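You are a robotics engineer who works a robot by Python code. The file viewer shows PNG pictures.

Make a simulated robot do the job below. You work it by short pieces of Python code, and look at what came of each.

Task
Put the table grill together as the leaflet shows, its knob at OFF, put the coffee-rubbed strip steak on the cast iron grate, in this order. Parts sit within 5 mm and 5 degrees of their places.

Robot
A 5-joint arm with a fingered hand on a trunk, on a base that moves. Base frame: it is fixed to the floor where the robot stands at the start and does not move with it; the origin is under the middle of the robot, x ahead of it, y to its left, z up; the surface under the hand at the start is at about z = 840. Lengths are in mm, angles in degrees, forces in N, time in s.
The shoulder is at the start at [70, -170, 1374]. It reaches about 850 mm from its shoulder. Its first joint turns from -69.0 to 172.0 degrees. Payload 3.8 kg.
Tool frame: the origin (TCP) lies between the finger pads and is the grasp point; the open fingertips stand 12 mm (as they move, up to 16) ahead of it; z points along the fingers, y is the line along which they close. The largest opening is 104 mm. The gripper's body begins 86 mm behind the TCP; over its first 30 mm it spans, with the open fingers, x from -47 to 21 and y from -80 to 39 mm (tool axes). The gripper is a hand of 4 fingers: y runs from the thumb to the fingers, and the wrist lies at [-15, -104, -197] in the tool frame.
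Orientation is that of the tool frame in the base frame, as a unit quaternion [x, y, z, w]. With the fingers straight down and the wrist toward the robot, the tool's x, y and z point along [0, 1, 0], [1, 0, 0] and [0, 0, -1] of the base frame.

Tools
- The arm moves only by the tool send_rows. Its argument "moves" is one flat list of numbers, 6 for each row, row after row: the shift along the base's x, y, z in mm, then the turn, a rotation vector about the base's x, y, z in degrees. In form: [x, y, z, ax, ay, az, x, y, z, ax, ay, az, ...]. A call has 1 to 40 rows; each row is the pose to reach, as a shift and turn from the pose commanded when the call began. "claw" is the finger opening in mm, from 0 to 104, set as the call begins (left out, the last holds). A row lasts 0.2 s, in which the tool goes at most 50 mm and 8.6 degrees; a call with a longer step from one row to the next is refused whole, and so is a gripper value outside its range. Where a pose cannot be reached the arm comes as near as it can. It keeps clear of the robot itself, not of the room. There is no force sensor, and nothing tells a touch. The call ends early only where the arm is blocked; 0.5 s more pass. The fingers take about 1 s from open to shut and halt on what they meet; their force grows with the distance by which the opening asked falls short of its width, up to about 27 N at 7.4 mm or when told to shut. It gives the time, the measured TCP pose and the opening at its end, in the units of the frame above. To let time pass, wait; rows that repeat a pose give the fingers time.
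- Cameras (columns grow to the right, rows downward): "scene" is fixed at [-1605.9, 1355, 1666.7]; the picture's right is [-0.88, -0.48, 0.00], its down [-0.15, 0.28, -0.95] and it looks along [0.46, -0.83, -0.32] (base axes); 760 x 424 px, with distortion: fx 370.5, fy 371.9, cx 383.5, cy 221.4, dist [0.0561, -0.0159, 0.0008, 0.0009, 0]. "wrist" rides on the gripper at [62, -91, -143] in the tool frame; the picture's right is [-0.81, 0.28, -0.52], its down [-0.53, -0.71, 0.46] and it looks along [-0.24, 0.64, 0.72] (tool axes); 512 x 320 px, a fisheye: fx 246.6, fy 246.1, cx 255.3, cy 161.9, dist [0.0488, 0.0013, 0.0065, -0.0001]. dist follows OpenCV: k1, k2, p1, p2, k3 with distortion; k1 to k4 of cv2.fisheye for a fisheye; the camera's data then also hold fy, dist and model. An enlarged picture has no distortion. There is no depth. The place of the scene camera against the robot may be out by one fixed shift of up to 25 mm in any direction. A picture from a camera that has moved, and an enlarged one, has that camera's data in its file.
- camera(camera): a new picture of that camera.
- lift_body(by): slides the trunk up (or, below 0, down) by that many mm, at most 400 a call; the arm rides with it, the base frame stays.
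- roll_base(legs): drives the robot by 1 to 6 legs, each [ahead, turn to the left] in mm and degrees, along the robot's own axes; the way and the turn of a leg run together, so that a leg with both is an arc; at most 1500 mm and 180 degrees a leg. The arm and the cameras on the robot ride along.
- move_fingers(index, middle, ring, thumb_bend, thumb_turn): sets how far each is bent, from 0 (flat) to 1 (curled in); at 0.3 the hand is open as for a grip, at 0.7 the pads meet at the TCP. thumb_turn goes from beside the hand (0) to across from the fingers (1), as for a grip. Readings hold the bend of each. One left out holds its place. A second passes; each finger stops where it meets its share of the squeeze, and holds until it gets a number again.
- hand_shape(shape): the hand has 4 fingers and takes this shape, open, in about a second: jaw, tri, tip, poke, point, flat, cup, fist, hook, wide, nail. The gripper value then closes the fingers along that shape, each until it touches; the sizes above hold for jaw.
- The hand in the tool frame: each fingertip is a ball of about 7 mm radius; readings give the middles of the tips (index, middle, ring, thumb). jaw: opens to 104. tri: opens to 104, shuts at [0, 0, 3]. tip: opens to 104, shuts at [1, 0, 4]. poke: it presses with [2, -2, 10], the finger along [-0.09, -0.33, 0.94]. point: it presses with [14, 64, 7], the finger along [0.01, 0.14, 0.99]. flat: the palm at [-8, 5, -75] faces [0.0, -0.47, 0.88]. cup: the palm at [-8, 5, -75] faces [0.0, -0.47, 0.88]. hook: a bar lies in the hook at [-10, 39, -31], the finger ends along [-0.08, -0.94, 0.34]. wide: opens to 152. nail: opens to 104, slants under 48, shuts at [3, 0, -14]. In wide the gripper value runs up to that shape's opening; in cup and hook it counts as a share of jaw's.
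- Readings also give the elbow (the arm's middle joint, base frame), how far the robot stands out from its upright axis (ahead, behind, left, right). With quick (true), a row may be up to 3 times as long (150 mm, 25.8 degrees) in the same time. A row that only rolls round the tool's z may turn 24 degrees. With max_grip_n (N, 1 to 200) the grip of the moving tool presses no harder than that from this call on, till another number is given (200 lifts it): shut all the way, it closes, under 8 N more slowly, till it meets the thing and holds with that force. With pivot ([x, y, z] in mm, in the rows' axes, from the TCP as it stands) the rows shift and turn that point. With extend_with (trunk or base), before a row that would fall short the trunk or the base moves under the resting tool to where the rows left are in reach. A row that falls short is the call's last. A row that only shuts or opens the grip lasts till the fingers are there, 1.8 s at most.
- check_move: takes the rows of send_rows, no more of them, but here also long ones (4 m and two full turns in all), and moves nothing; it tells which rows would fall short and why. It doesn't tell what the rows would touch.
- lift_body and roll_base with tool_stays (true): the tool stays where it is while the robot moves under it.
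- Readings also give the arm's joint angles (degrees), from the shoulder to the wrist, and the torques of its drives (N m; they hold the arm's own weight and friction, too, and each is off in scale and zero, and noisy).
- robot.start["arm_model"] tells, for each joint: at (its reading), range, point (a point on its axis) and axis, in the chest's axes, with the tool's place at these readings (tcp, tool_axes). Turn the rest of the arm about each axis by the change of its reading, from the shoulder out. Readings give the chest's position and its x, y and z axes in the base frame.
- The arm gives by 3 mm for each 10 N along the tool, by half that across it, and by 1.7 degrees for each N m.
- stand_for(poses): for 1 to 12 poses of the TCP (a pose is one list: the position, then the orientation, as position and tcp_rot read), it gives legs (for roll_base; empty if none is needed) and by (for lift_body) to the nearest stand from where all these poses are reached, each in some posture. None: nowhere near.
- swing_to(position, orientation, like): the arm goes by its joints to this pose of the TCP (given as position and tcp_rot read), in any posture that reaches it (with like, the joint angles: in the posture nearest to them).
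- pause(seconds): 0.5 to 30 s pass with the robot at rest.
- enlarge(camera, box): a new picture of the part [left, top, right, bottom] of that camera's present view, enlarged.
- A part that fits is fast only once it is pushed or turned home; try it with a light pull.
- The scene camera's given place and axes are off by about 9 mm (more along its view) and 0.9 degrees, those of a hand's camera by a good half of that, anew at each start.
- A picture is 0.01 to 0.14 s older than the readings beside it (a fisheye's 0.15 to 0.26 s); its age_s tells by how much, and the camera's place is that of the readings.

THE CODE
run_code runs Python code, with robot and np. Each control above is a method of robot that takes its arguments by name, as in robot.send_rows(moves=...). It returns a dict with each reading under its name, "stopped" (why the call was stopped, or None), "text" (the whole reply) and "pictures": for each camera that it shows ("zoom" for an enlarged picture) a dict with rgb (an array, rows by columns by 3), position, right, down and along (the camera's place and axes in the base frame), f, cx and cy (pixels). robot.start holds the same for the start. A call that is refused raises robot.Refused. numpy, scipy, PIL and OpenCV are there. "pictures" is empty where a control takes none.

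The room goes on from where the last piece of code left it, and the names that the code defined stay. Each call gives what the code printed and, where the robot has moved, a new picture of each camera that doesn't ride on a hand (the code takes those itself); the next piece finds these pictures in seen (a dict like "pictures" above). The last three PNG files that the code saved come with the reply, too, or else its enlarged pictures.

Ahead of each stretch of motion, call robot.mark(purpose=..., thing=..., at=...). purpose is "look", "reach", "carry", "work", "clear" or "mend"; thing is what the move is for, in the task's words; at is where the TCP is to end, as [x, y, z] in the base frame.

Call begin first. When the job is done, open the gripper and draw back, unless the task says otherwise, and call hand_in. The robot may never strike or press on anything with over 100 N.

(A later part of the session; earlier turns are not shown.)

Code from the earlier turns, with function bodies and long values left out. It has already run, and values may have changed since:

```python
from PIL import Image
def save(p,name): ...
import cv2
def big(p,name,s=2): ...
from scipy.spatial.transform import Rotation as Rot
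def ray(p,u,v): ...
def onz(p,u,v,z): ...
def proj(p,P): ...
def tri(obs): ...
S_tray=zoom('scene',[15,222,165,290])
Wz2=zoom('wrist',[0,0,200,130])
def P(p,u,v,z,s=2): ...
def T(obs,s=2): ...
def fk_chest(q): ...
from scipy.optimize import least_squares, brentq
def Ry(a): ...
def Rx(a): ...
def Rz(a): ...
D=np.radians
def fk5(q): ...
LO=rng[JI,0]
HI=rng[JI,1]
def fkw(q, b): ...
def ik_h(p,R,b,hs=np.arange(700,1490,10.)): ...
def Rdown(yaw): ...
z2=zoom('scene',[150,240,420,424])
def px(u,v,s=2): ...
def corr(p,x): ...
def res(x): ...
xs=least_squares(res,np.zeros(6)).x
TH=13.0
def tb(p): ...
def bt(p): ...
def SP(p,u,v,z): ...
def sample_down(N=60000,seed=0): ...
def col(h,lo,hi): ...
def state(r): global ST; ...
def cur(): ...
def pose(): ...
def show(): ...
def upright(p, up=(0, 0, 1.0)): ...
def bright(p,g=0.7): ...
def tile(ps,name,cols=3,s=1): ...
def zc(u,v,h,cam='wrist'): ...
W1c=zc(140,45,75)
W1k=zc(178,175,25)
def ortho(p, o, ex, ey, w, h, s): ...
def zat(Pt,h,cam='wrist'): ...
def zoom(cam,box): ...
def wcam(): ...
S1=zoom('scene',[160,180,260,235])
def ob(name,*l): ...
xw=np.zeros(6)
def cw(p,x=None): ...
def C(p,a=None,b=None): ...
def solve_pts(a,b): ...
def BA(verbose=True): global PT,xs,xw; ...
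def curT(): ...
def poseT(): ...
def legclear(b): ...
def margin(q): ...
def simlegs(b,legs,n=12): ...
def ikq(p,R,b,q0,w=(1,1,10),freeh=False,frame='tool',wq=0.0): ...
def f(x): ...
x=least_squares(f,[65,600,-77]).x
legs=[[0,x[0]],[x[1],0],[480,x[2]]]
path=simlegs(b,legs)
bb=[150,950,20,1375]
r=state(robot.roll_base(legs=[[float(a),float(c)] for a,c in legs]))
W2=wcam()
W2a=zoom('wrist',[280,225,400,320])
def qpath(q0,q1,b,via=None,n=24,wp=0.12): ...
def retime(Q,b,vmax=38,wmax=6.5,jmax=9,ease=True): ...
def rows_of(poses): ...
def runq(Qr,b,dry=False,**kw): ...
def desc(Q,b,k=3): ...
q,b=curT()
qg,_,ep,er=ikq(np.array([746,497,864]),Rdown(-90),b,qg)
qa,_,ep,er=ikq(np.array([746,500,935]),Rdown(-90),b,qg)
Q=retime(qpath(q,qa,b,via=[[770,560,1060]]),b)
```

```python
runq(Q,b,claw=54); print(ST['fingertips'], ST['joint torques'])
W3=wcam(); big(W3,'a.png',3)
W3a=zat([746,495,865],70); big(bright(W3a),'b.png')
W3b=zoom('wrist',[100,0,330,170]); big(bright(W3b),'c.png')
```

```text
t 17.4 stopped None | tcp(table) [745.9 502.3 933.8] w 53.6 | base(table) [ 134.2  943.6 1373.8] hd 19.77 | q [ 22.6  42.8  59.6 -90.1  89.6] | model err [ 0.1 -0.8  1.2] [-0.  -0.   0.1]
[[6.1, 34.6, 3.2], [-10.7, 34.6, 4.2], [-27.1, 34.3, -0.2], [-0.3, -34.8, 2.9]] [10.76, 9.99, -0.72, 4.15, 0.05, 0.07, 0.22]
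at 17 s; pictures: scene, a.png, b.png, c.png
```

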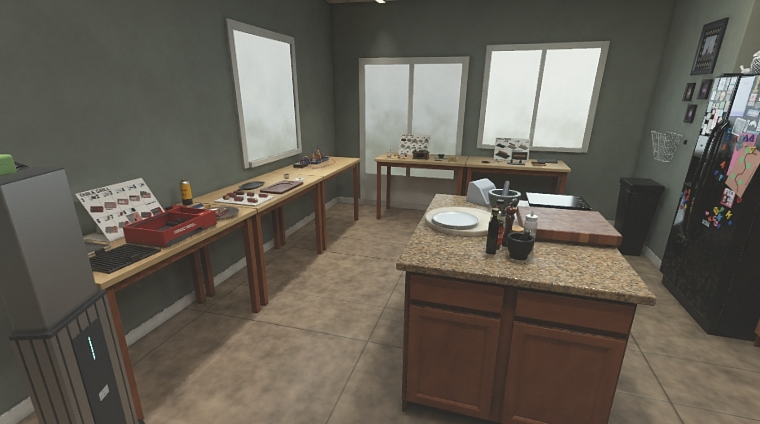

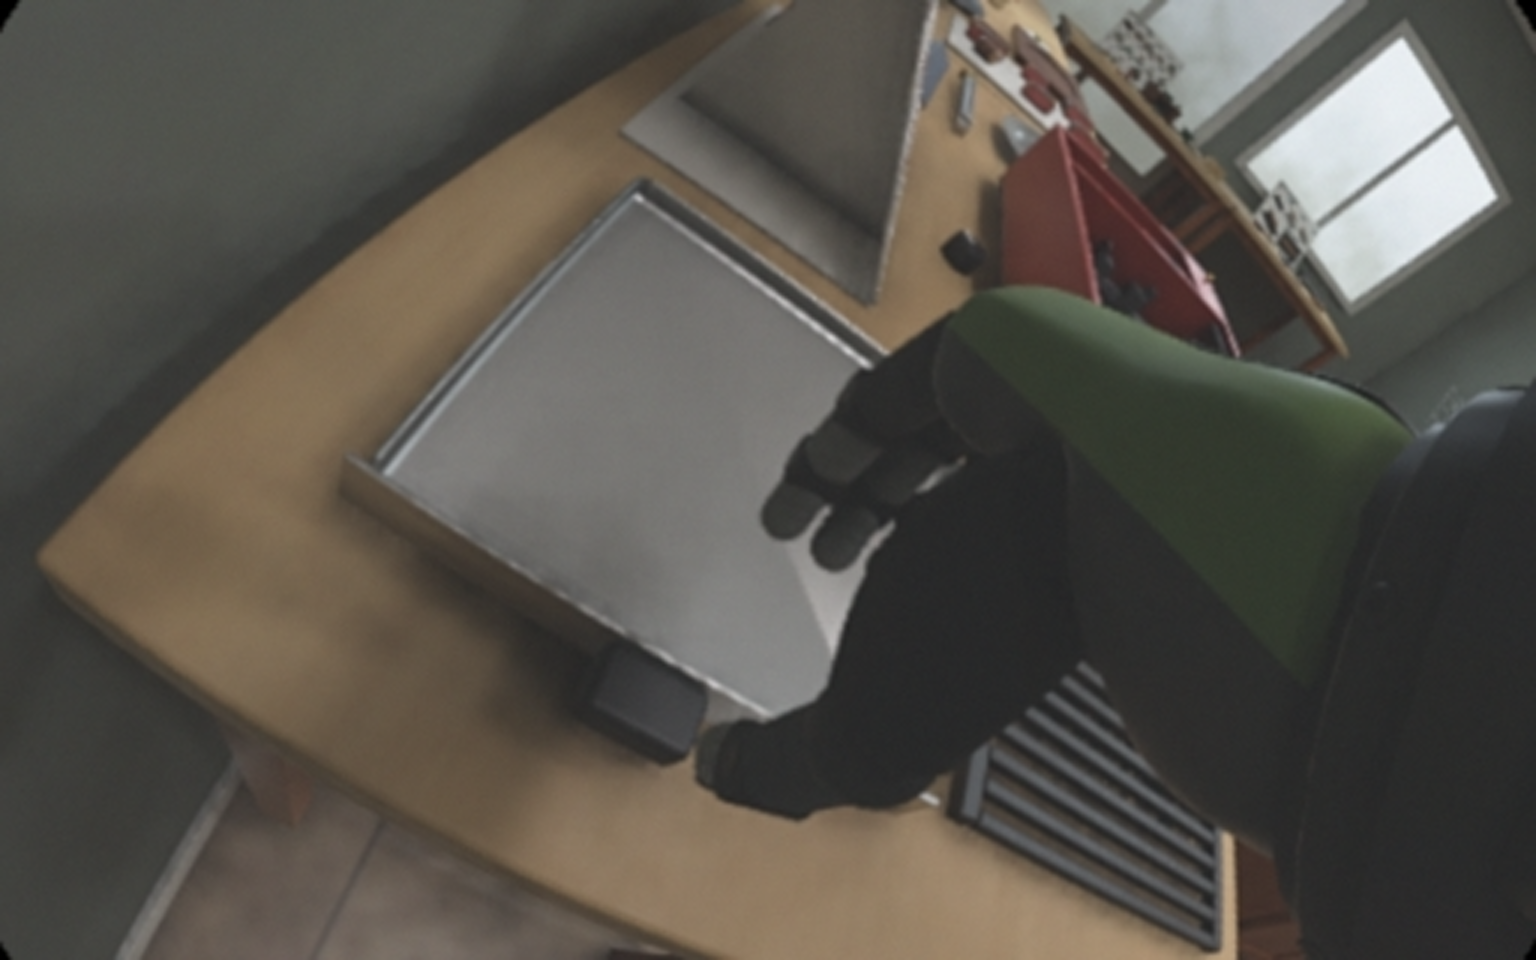

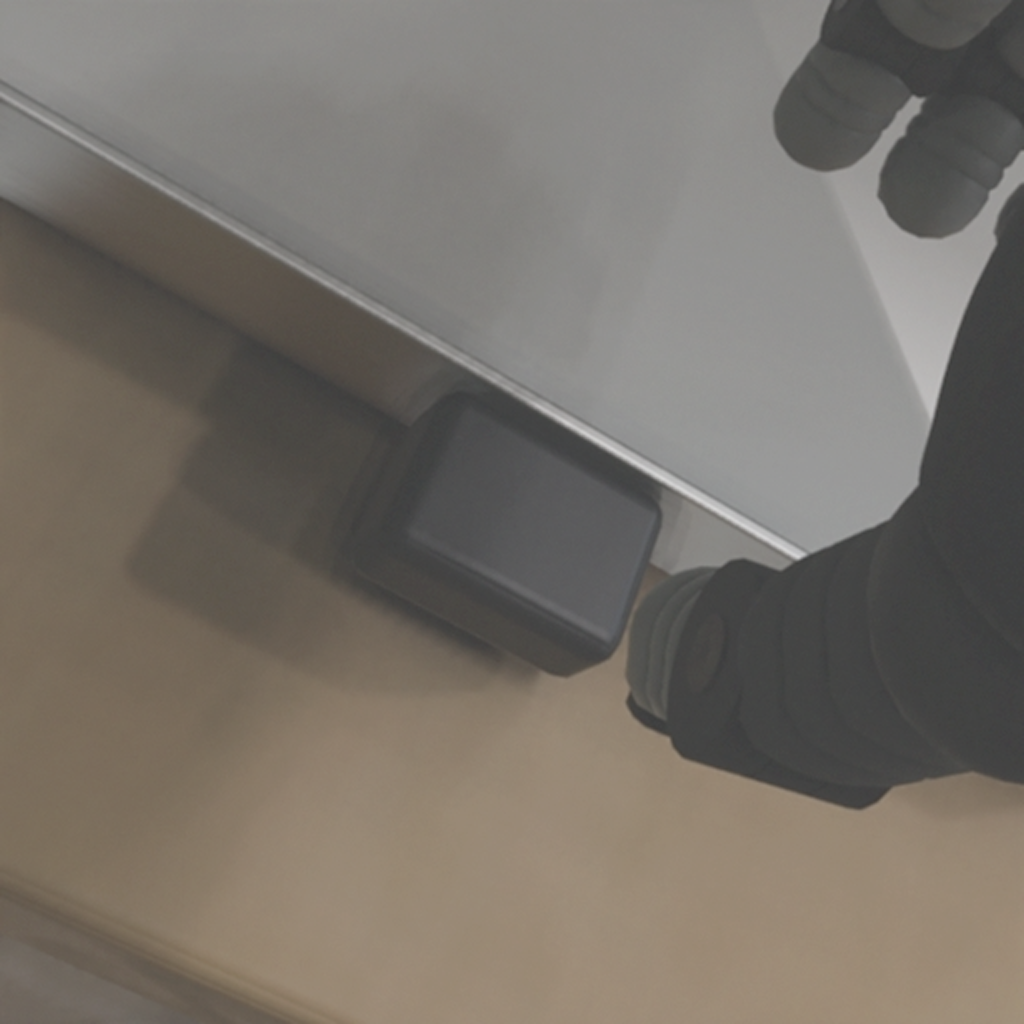

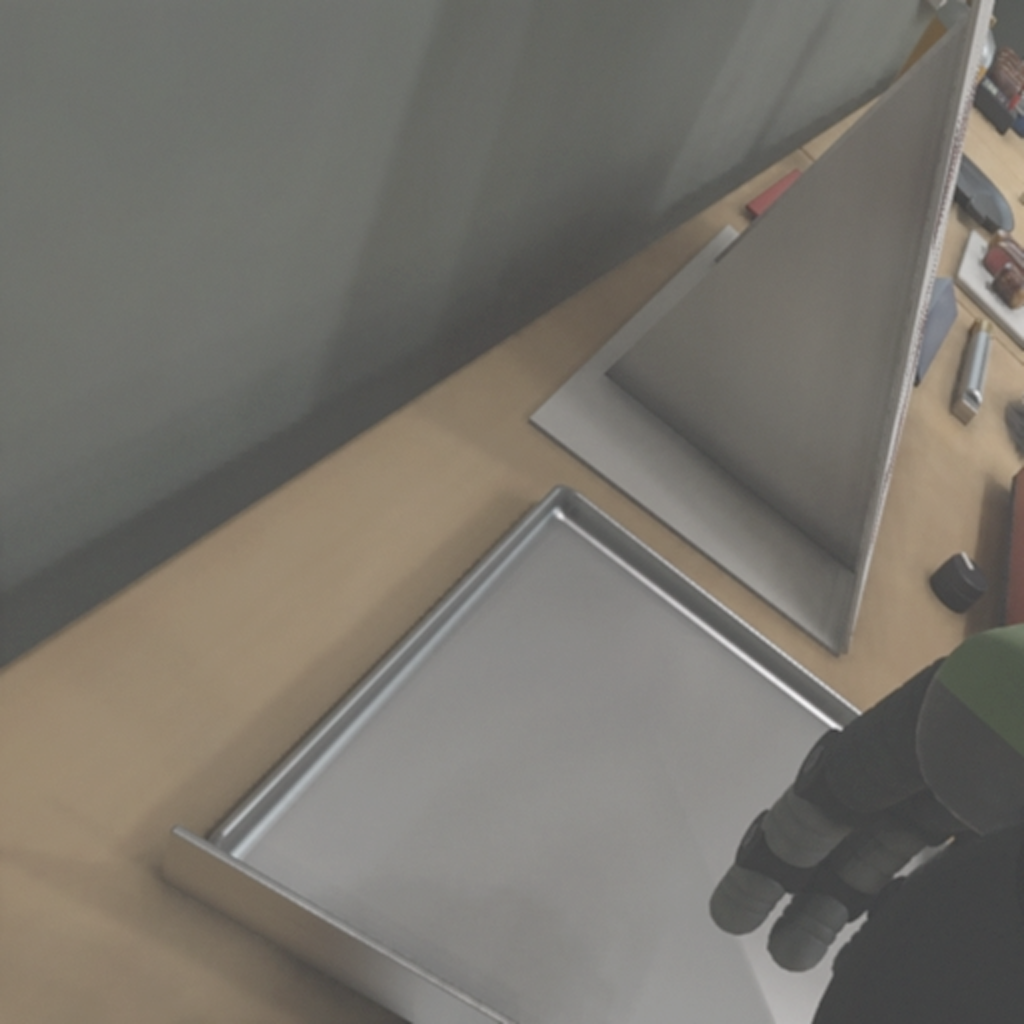

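```python
W3c=zoom('wrist',[290,200,420,320]); big(bright(W3c),'a.png')
W3d=zoom('wrist',[300,20,420,125]); big(bright(W3d),'b.png')
W3e=zoom('wrist',[0,120,150,240])
tile([bright(W3e),bright(W2a)],'c.png',2,2)
TIP3=np.array(ST['fingertips'])
```

```text
at 17 s; pictures: a.png, b.png
```

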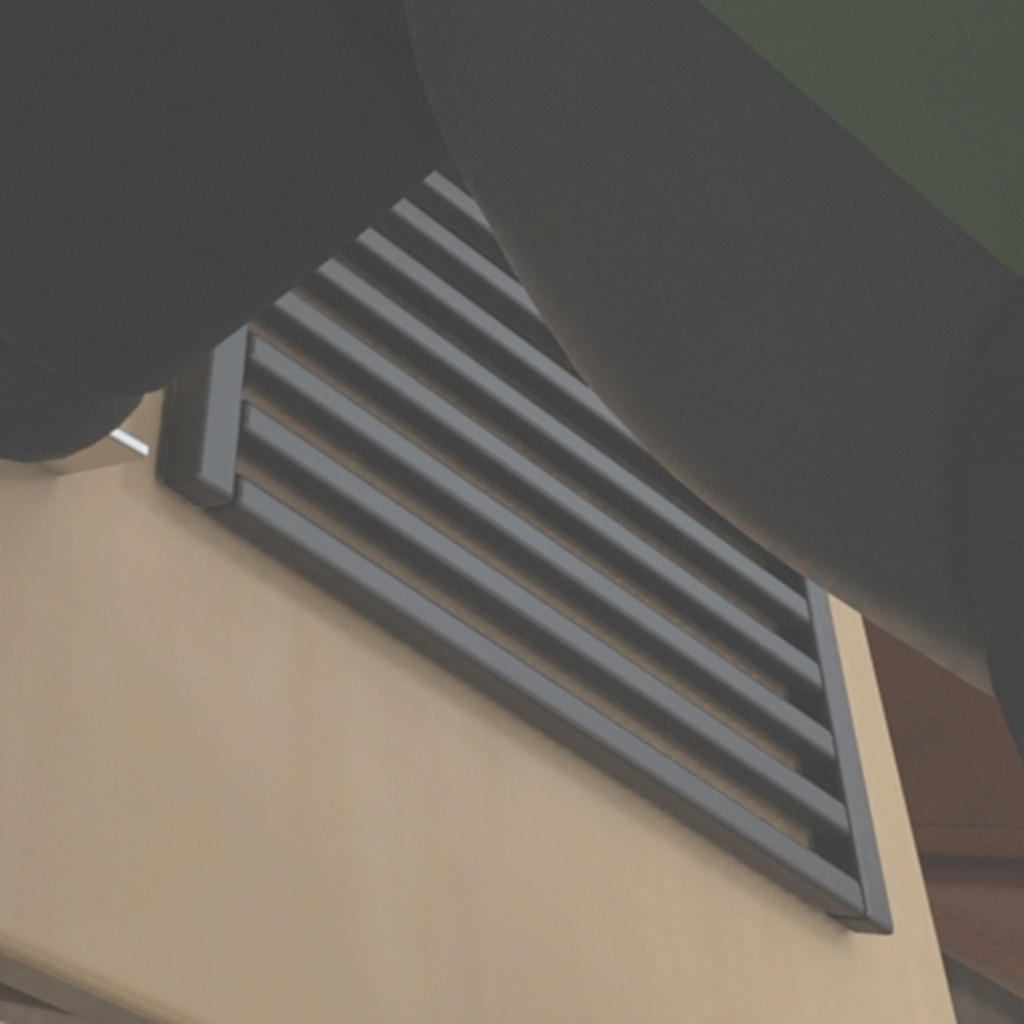

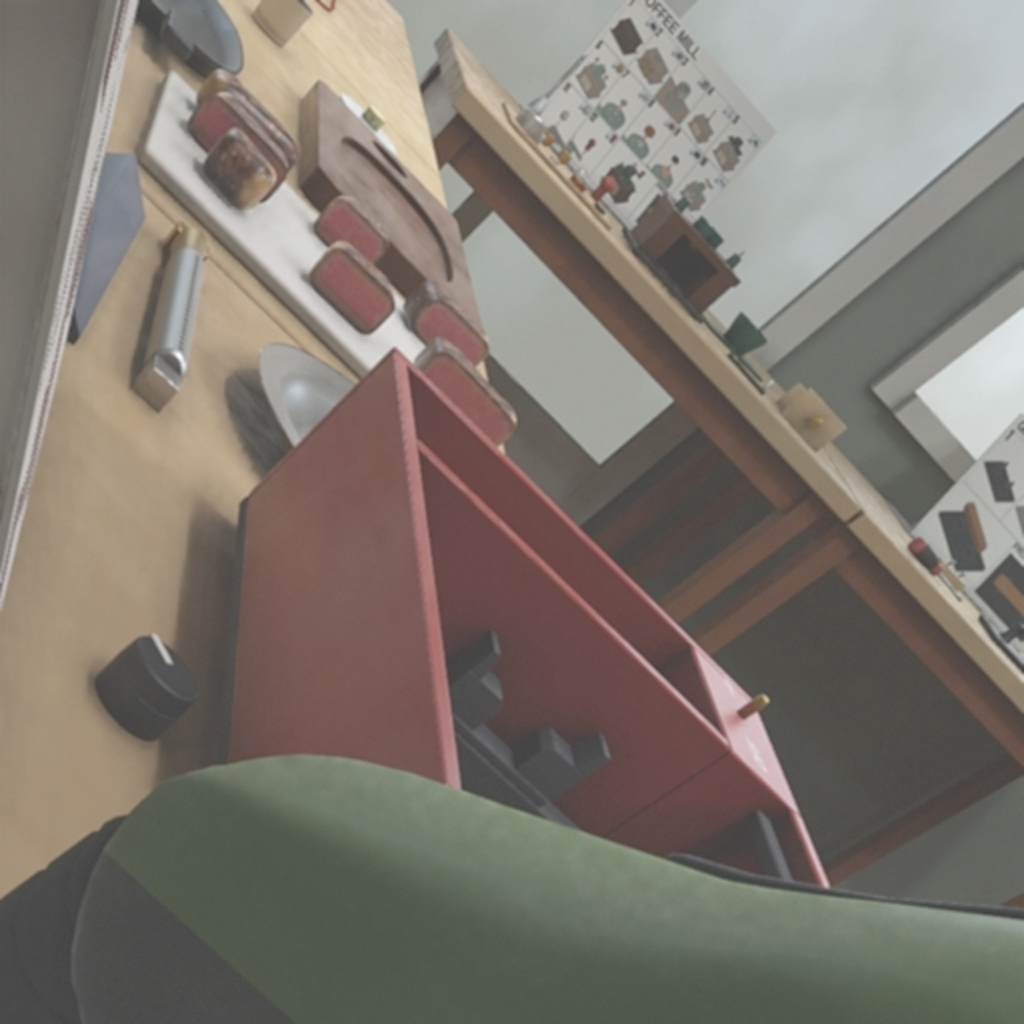

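```python
ob('tray_p2',(W3b,176,828),(W2a,283*2+.5,290*2+.5))
ob('tray_p1',(W3c,148,450))
ob('leaf_bl',(W3b,846,652))
ob('leaf_base_bl',(W3b,530,417),(S_tray,664,239))
ob('grate_bl',(W3c,199,476))
ob('grate_fl',(W3c,892,932),(S_tray,938,591))
ob('table_bl',(W2a,183*2+.5,102*2+.5))
ob('body_br_top',(W3d,395,349),(Wz2,627,729))
ob('spindle',(W3d,765,699),(S1,693,463))
ob('seat_r_back',(W3d,497,633))
ob('knob_ptr',(W3d,154,635),(W1k,338*2+.5,291*2+.5))
ob('tent_ridge_r',(W3d,134,155))
ob('div_front',(W3d,728,750),(S1,531,533))
def tipres(o,a,b):
    r=[]
    for k,(u,v) in ((0,(828,118)),(1,(932,185))):
        oo,d=ray(cw(W3a,a),*px(u,v)); X=W3a['tool'][0]+W3a['tool'][1]@TIP3[k]; r+=list(np.cross(X-oo,d)/0.6)
    return r
EXTRA=[tipres]; BA(); print(np.array(tipres(None,xw,xs))*.6)
def top(p,u0,v0,z,half,s,name=None,grid=10):
    # top view: u up, v left
    im=ortho(bright(C(p)),[u0+half,v0+half,z],[0,-1,0],[-1,0,0],2*half,2*half,s).copy()
    ov=im.copy()
    for g in np.arange(np.ceil((u0-half)/grid)*grid,u0+half,grid):
        y=int(round((u0+half-g)*s)); cv2.line(ov,(0,y),(im.shape[1],y),(0,255,255),1); cv2.putText(im,'%d'%g,(2,y-2),0,0.4,(255,255,0),1)
    for g in np.arange(np.ceil((v0-half)/grid)*grid,v0+half,grid):
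        x=int(round((v0+half-g)*s)); cv2.line(ov,(x,0),(x,im.shape[0]),(0,255,255),1); cv2.putText(im,'%d'%g,(x+2,12),0,0.4,(255,255,0),1)
    im=cv2.addWeighted(ov,0.25,im,0.75,0)
    if name: Image.fromarray(im).save(name)
    return dict(rgb=im)
top(W3a,746,495,868,50,10,'a.png')
def WP(p,u,v,z): return tb(onz(C(p),*px(u,v),z))
for z in (845,):
    print([WP(W3b,u,v,z) for u,v in ((165,876),)], WP(W3a,0,197,z),WP(W3a,405,423,z),WP(W3a,665,570,z))
```

```text
xw [-0.35, -0.25, -0.09, 2.49, -0.61, 1.49] xs [0.32, 0.97, -0.29, -8.8, -12.58, -7.95] cost 25.4
leaf_br        [ 713.5 -226.1  847.3] 1.0
leaf_br_in     [ 716.1 -216.1  853.3] 0.0
leaf_pic1      [ 733.2 -211.5  885. ] 0.2
leaf_pic2      [ 756.  -210.7  925.4] 0.4
leaf_knob      [ 735.1 -202.9  888.8] 0.1
leaf_l3        [ 779.  -213.4  966.8] 0.4
cov1           [ 800.  -272.3  848.7] 0.1
cov4           [ 801.9 -478.4  849.4] 0.2
cov3           [ 907.2 -478.7  849.6] 0.0
tent_ridge_l   [ 734.9 -250.6  865.5] 0.4
tent_ridge_r   [ 716.5 -523.4  865.8] 1.3
tent_fl        [ 706.  -248.8  846.6] 0.1
body_br_in     [ 592.7 -205.9  939.8] 1.1
body_fr_bot    [ 338.9 -210.6  850.7] 0.5
can_tip        [ 841.7 -531.2 1036.8] 0.2
leaf_tr        [ 863.7 -218.5 1106.6] 0.5
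leaf_bl        [701.9 193.8 845.7] 0.8
body_bl_top    [600.5 185.9 940.3] 1.0
tray_p1        [624.1 488.3 866.6] 1.0
tray_p2        [867.3 488.1 867.6] 1.3
grate_bl       [596.3 479.2 851. ] 0.8
table_bl       [932.  563.2 842.1] 1.1
seat_r_back    [508.9 -82.  914.7] 2.9
leaf_base_bl   [892.4 201.5 842.8] 0.4
grate_fl       [358.  492.2 851.4] 0.4
body_br_top    [ 597.  -211.2  939.9] 0.2
spindle        [ 363.6 -162.9  953.7] 0.1
knob_ptr       [648.9  28.3 862.8] 0.4
div_front      [ 389.6 -100.3  940.8] 0.1
[ 0.4  0.1 -0.2 -0.4  0.3 -0.2]
[array([865.8, 489. , 845. ])] [833.2 491.  845. ] [765.9 490.9 845. ] [716.8 491.1 845. ]
at 17 s; pictures: a.png
```

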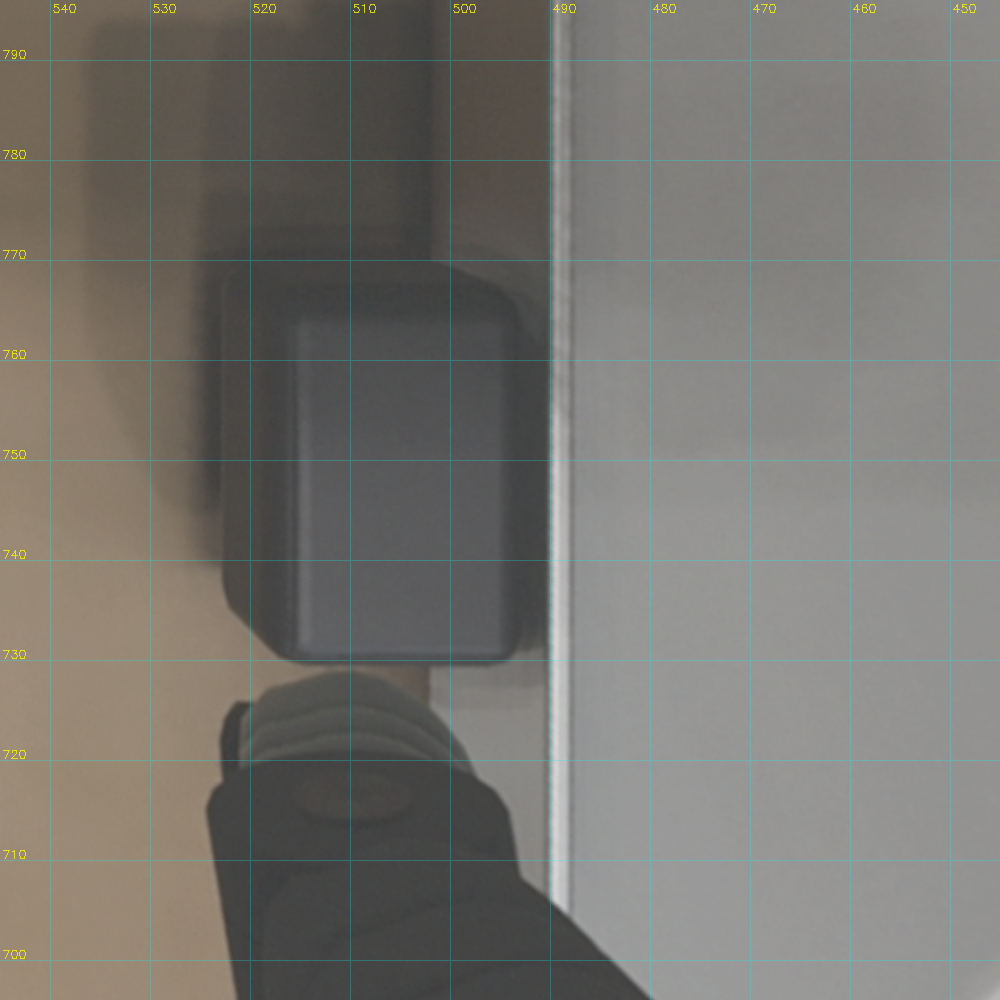

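```python
r=state(robot.hand_shape(shape='tri')); print(r['fingertips'],r['bend'],r['width']); show()
q,b=curT()
qg,_,ep,er=ikq(np.array([748,499.5,861]),Rdown(-90),b,q); print(qg,er)
Q=retime(qpath(q,qg,b,n=6),b,vmax=14); runq(Q,b,dry=True)
```

```text
[[9.3, 55.7, 3.9], [-8.8, 59.1, 4.3], [-24.8, -7.0, -50.6], [0.2, -59.5, 2.1]] [0.32, 0.3, 0.93, 0.34, 0.97] 97.5
t 18.3 stopped None | tcp(table) [745.9 502.1 934.2] w 97.5 | base(table) [ 134.3  943.6 1373.8] hd 19.77 | q [ 22.4  42.8  59.9 -90.2  89.7] | model err [-0.4 -0.3  0.8] [ 0.   0.1 -0. ]
[ 26.1  39.1  41.7 -73.   90.8] [ 2.5  1.3 -0. ]
7 rows: every row is in reach
at 19 s; pictures: scene
```

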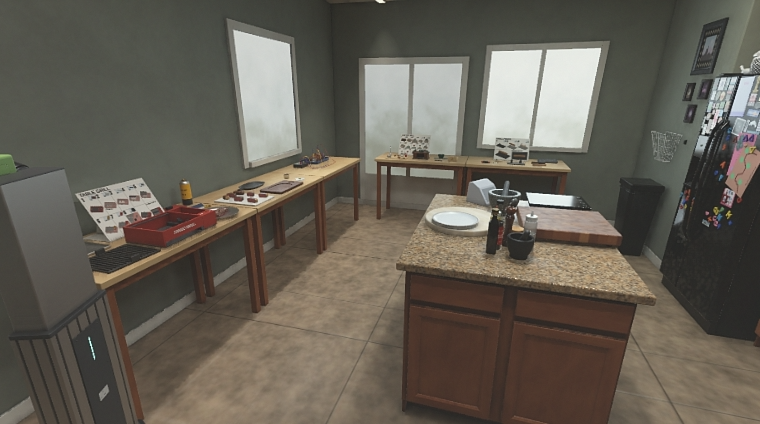

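```python
qg,_,ep,er=ikq(np.array([746,499.5,861]),Rdown(-90),b,q)
Q=retime(qpath(q,qg,b,n=6),b,vmax=14); runq(Q,b,claw=48); print(ST['fingertips'],ST['joint torques'])
def tipsT():
    p,R=poseT(); return np.array([p+R@np.array(t) for t in ST['fingertips']])
print(tipsT())
W4=zat([746,498,857],60); big(bright(W4),'a.png')
```

```text
t 22.4 stopped None | tcp(table) [748.3 498.7 862. ] w 47.9 | base(table) [ 134.2  943.6 1373.8] hd 19.77 | q [ 25.8  39.2  42.2 -73.3  90.9] | model err [-1.2 -0.7 -0.1] [-0.1 -0.1 -0.1]
[[9.1, 30.7, 4.0], [-9.2, 30.4, 4.0], [-24.7, -6.7, -54.9], [0.5, -32.0, 2.8]] [11.88, 8.82, -0.71, 4.25, 0.04, 0.21, 0.19]
[[757.5 468.2 856.9]
 [739.2 468.4 856.5]
 [722.5 503.  916.7]
 [748.7 530.8 860.6]]
at 22 s; pictures: scene, a.png
```

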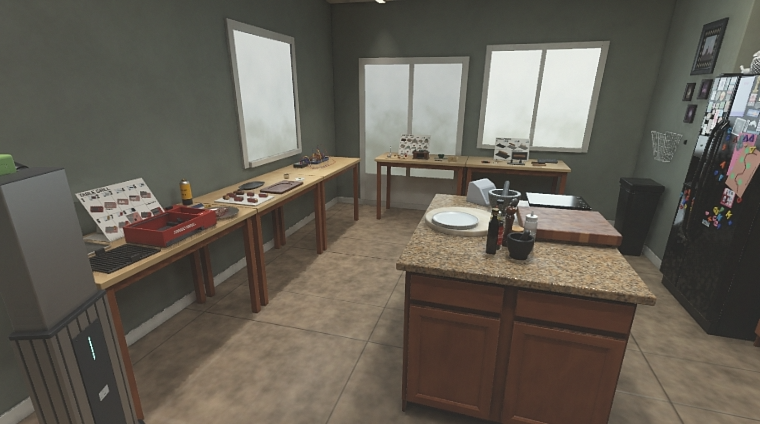

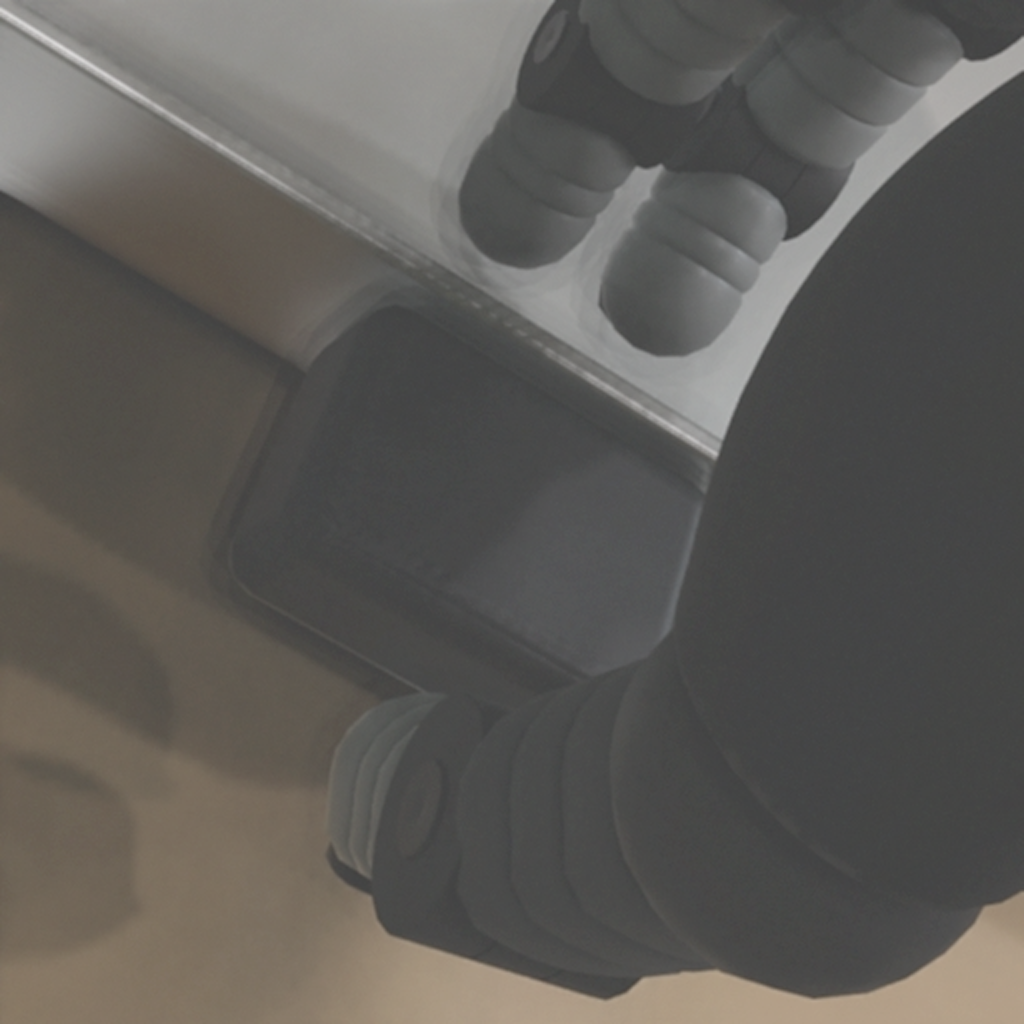

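```python
def TT(*l):
    X,e=tri([(C(p),*px(u,v)) for p,u,v in l]); return tb(X),round(max(e),1)
print('bottom corner',TT((W3a,357,570),(W4,238,583)))
print('top far corner',TT((W3a,462,392),(W4,390,306)))
print('plate top',WP(W4,0,8,867),WP(W4,718,455,867),'bottom',WP(W4,0,190,843))
print('handle top near edge',[WP(W4,580,668,z) for z in (858,862,866)],[WP(W3a,600,640,z) for z in (858,862,866)])
def cmdT():
    c=robot.check_move(moves=[0]*6); t=np.array(c['fingertips at the last pose, as now bent (base frame)'])
    p,R=poseT(); return np.mean([tb(x) for x in t]-tipsT(),0)+p
print(cmdT(),poseT()[0])
```

```text
bottom corner (array([758.2, 504.1, 820.2]), 1.1)
top far corner (array([761. , 480.7, 844.2]), 1.4)
plate top [810.4 489.4 867. ] [734.1 490.1 867. ] bottom [801.6 490.7 843. ]
handle top near edge [array([737. , 511.2, 858. ]), array([739. , 513.2, 862. ]), array([740.9, 515.2, 866. ])] [array([728.5, 511.5, 858. ]), array([730.1, 513.1, 862. ]), array([731.7, 514.7, 866. ])]
[746.1 498.8 862.1] [748.3 498.7 862. ]
at 22 s; pictures: scene
```

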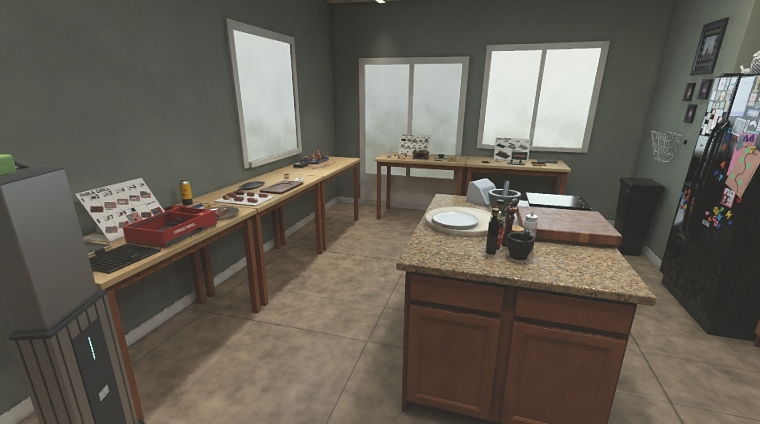

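```python
def rows_of(poses):
    _,R=pose(); p=bt(cmdT()); out=[]
    for pt,Rt in poses:
        out+=list(bt(pt)-p)+list(Rot.from_matrix(Rz(D(TH))@Rt@R.T).as_rotvec(degrees=True))
    return [round(float(x),2) for x in out]
q,b=curT()
qg,_,ep,er=ikq(np.array([745.5,499.5,858.5]),Rdown(-90),b,q); print(er)
runq([qg],b); print(tipsT())
r=state(robot.send_rows(moves=[0]*6,claw=0)); show(); print(ST['fingertips'],ST['joint torques']); print(tipsT())
W5=zat([746,498,857],60); big(bright(W5),'a.png'); W5f=wcam(); big(W5f,'b.png',3)
```

```text
[ 2.4  1.2 -0. ]
t 23.1 stopped None | tcp(table) [745.6 499.6 859.3] w 48.0 | base(table) [ 134.3  943.6 1373.8] hd 19.77 | q [ 25.4  39.   42.3 -73.1  91.2] | model err [-0.5 -0.2 -0.8] [-0.  -0.1 -0.1]
[[753.6 468.2 854.7]
 [736.5 469.4 853.8]
 [719.8 503.9 914. ]
 [746.1 531.7 857.9]]
t 24.4 stopped None | tcp(table) [745.8 499.1 859.3] w 28.7 | base(table) [ 134.5  943.4 1373.8] hd 19.77 | q [ 25.5  39.   42.1 -73.   91.1] | model err [-0.5 -0.1 -1. ] [-0.   0.1  0. ]
[[8.1, 21.1, 4.7], [-9.4, 21.1, 3.2], [-24.9, -8.0, -56.7], [0.1, -22.0, 2.6]] [11.37, 9.17, -1.21, 4.51, 0.06, 0.16, 0.16]
[[754.  478.2 853.9]
 [736.5 478.2 855. ]
 [719.7 504.8 915.8]
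 [745.9 521.2 857.6]]
at 24 s; pictures: scene, a.png, b.png
```

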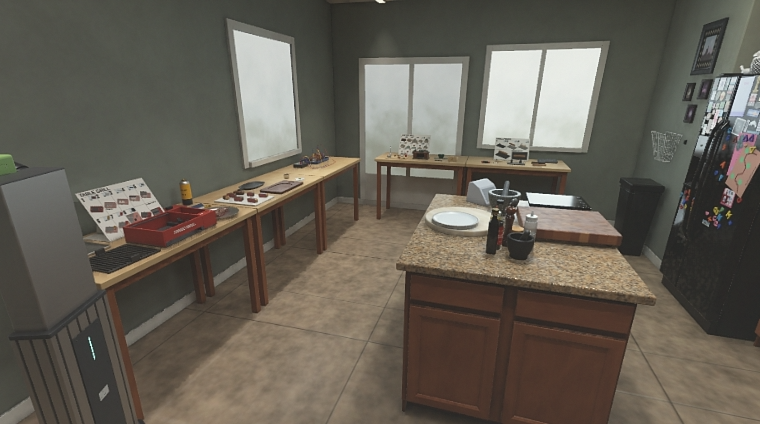

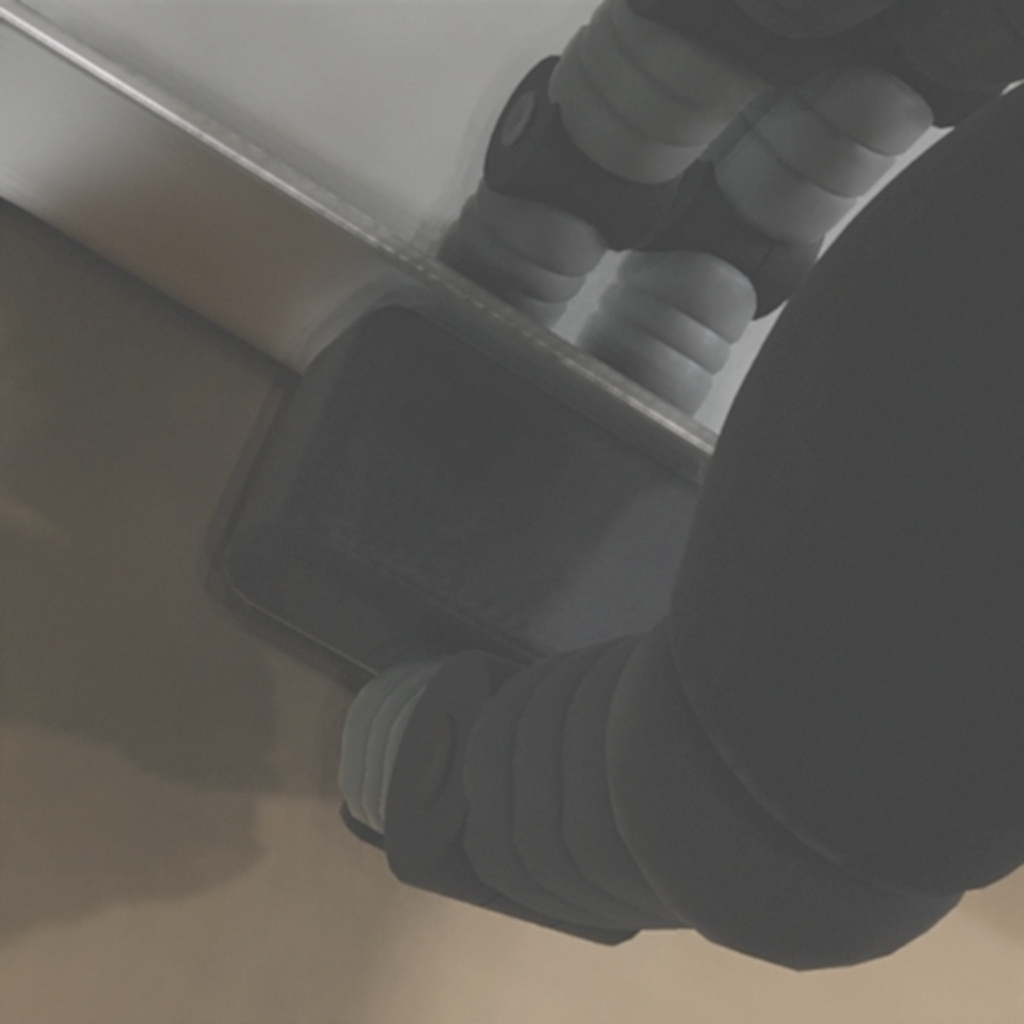

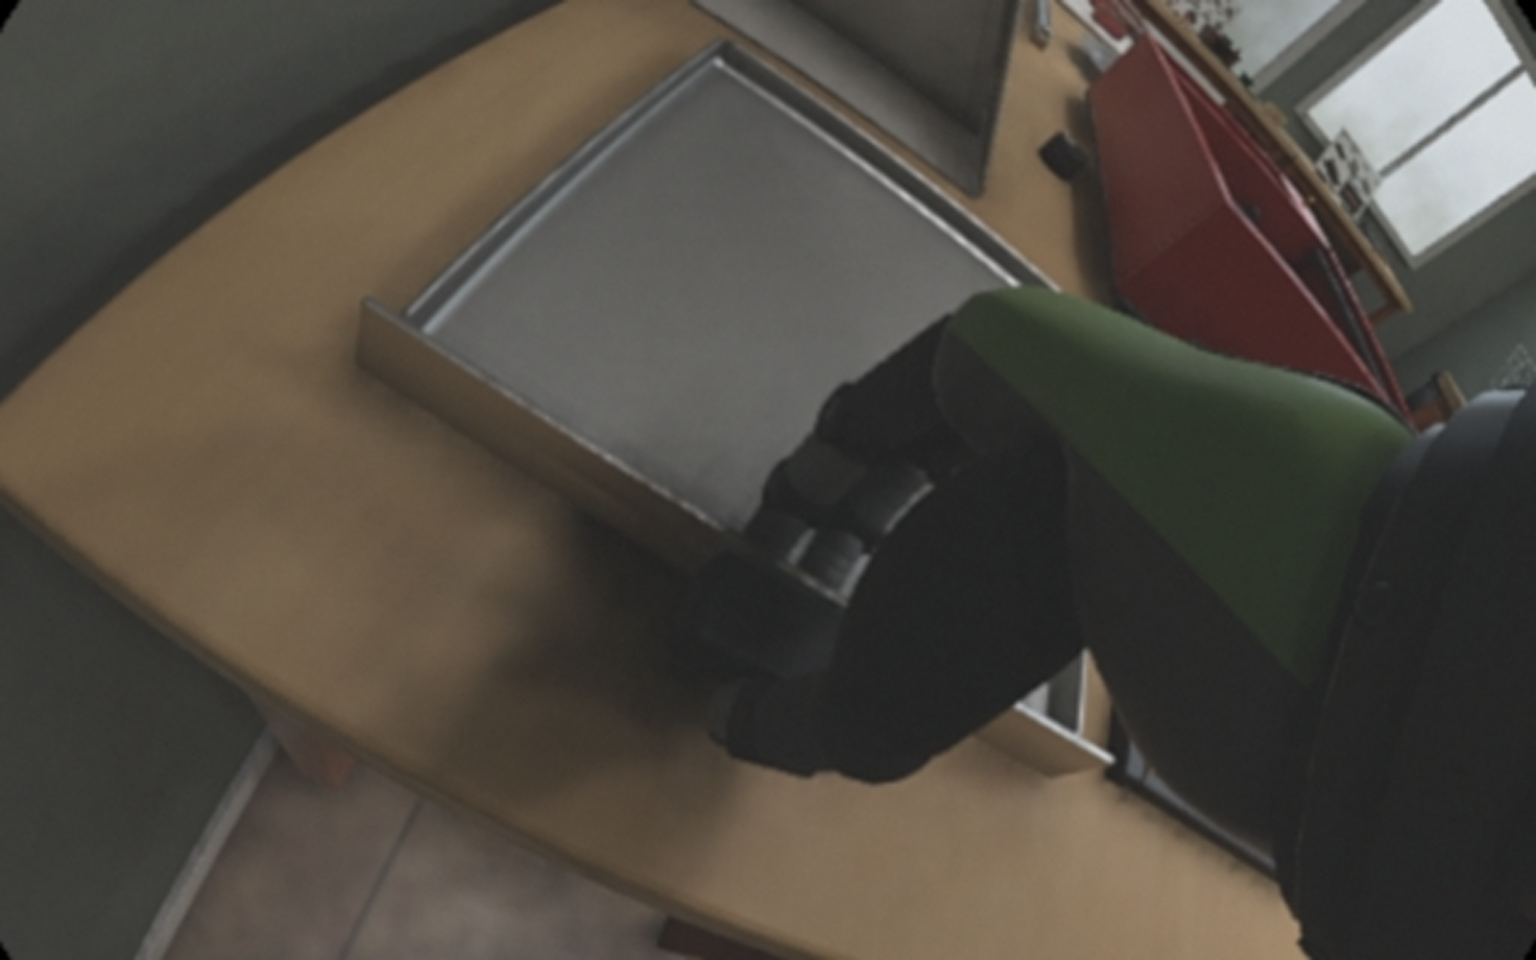

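```python
R5a=zoom('wrist',[100,0,260,160]); R5b=zoom('wrist',[300,200,400,300]); T5=poseT(); tq5=np.array(ST['joint torques'])
robot.mark(purpose='carry',thing='drip tray',at=bt([300,40,863]).tolist())
q,b=curT()
qa,_,ep,er=ikq(np.array([745.5,503,940]),Rdown(-90),b,q); print(er)
Q=retime(qpath(q,qa,b,n=6),b,vmax=12); runq(Q,b); print(ST['fingertips'],np.array(ST['joint torques'])-tq5)
R6a=zoom('wrist',[100,0,260,160]); W6f=wcam(); big(W6f,'b.png',3)
tile([bright(R5a),bright(R6a)],'a.png',2,1.5)
```

```text
[-2.1 -1.   0. ]
t 26.6 stopped None | tcp(table) [746.9 504.  938.8] w 24.2 | base(table) [ 134.8  943.7 1374.8] hd 19.77 | q [ 22.6  42.9  60.6 -90.9  89.8] | model err [ 1.  -0.1  1.9] [-0.  -0.1  0.1]
[[9.7, 20.5, 3.7], [-8.8, 21.9, 4.0], [-25.6, -4.4, -65.9], [-0.7, -20.9, 1.9]] [ 0.9  1.9 -0.1  0.2  0.   0.1 -0. ]
at 27 s; pictures: scene, b.png, a.png
```

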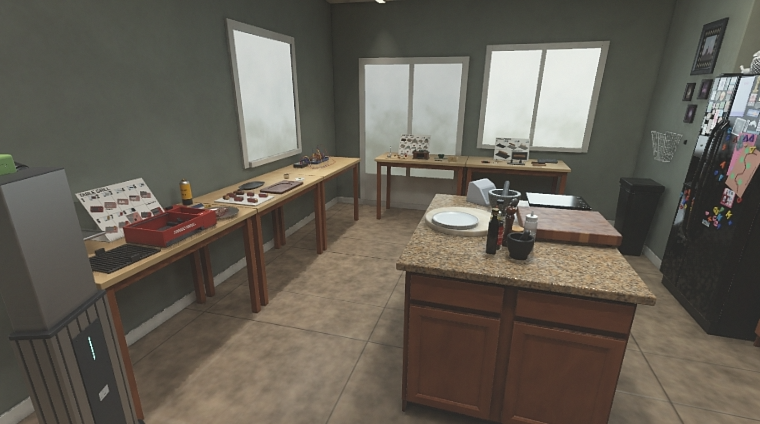

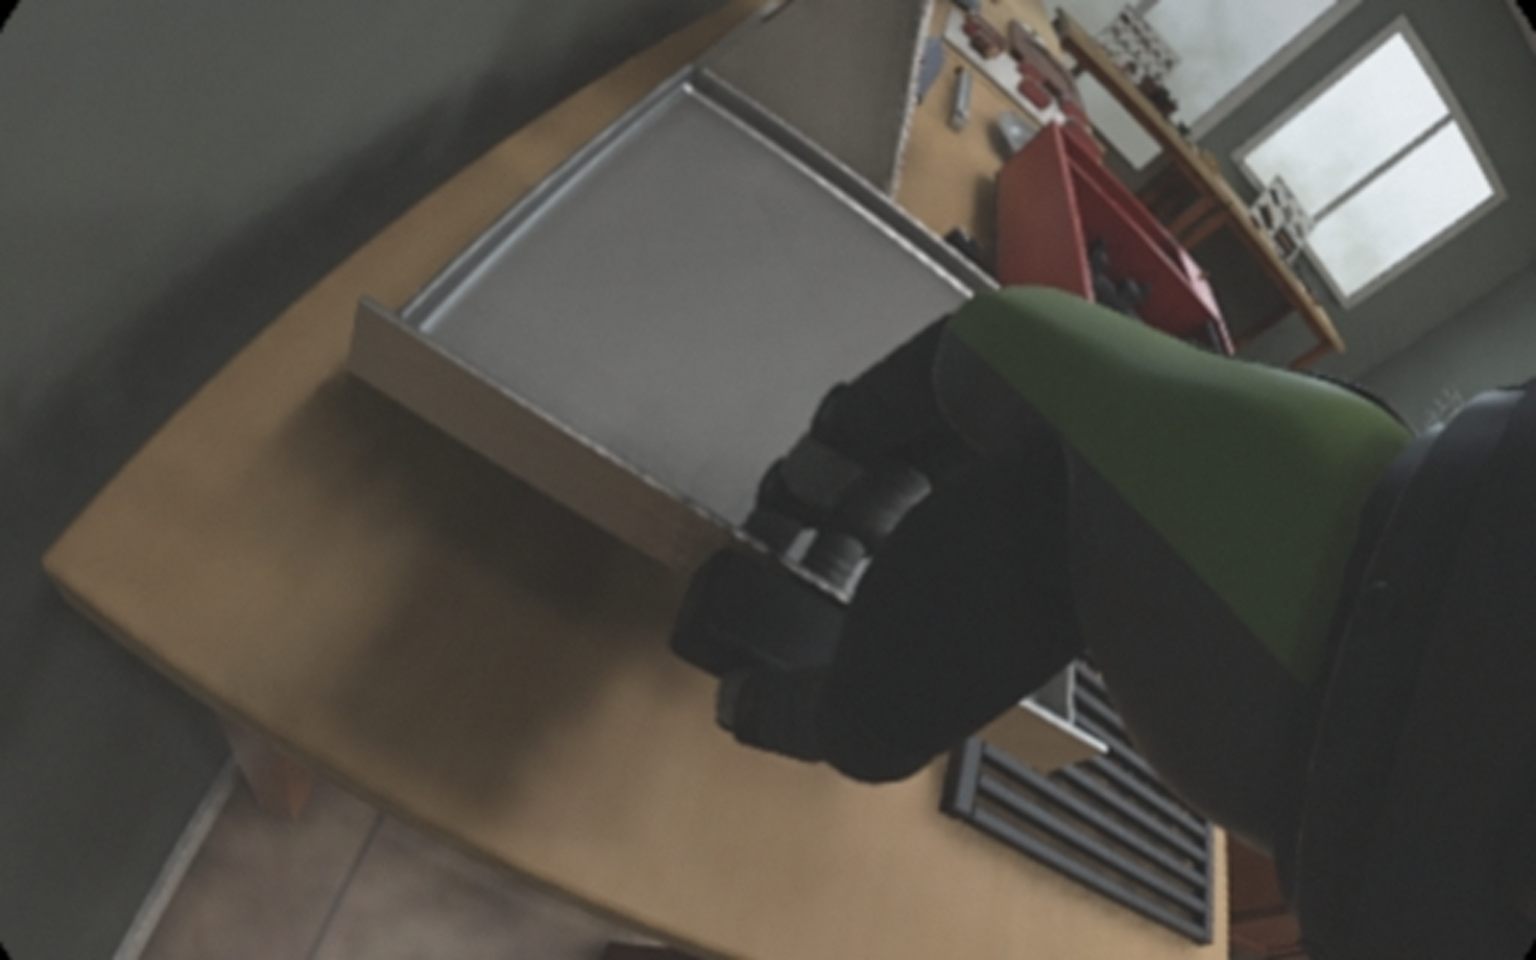

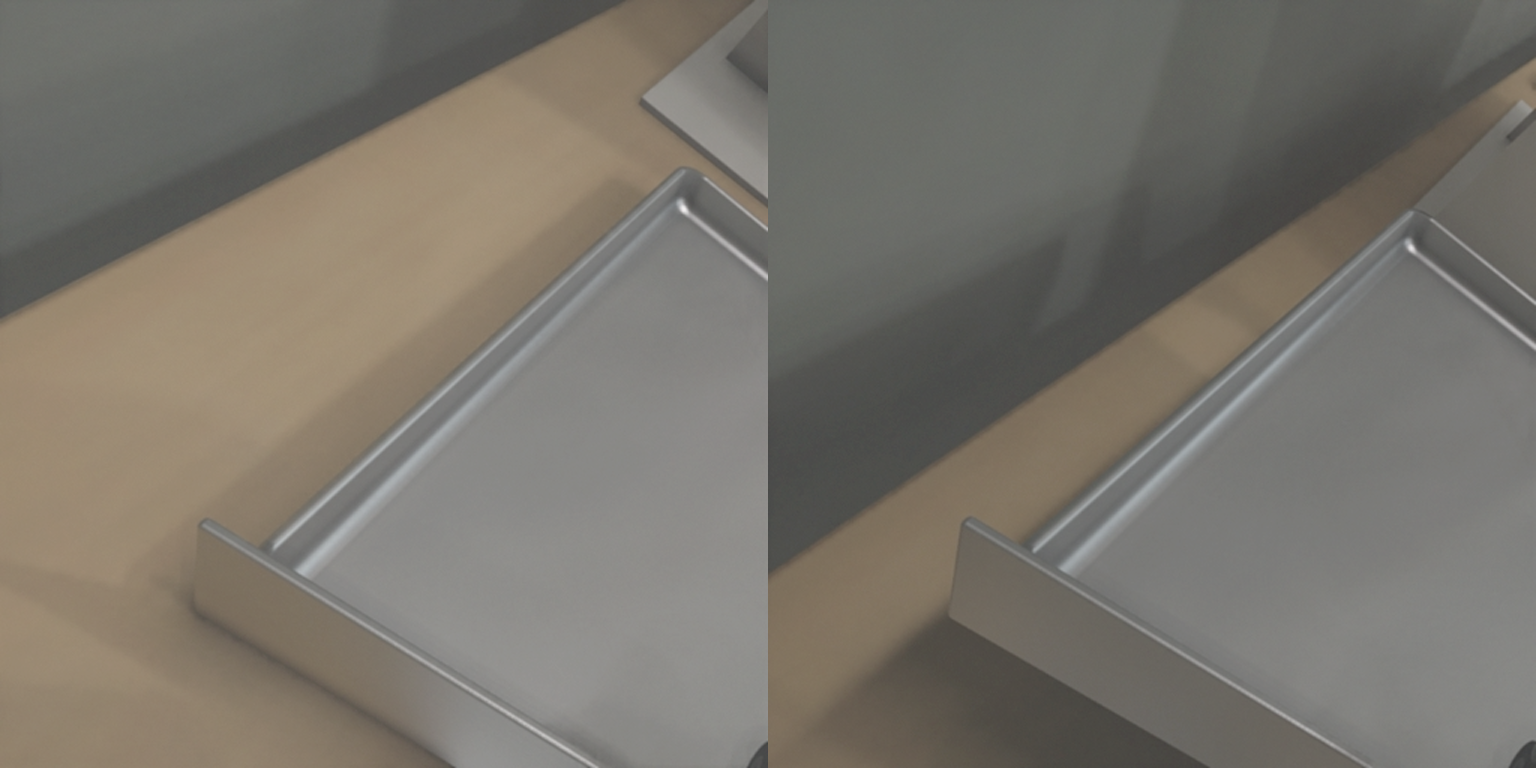

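```python
R6b=zoom('wrist',[300,200,400,300])
tile([bright(R5b),bright(R6b)],'a.png',2,1.5)
def WPs(p,u,v,z,s): return tb(onz(C(p),*px(u,v,s),z))
print('far corner',WPs(R5a,690,168,857,1.5),'p2',WPs(R5a,205,519,867,1.5),'p2b',WPs(R5a,193,611,843,1.5),'rim at plate',WPs(R5a,263,545,857,1.5))
print('W3',WP(W3b,563,486,857),WP(W3b,860,712,857),WP(W3b,207,838,857))
print('W1',WP(W1c,540,669,857),WP(W1c,910,657,857),WP(W1c,455,612,857),WP(W1c,199,166,857),WP(W1c,990,577,857))
print('scene',SP(S_tray,612,255,857),SP(S_tray,960,304,857),SP(S_tray,493,497,857))
```

```text
far corner [862.2 252.8 857. ] p2 [869.7 488.6 867. ] p2b [869.5 490.8 843. ] rim at plate [864.4 479.8 857. ]
W3 [858.1 253.8 857. ] [691.4 249.9 857. ] [862.2 480.7 857. ]
W1 [642.1 247.5 857. ] [788.5 246.3 857. ] [626.8 272.5 857. ] [628.6 478.6 857. ] [861.3 292.4 857. ]
scene [859.1 251.  857. ] [629.3 249.5 857. ] [622.6 485.  857. ]
at 27 s; pictures: a.png
```

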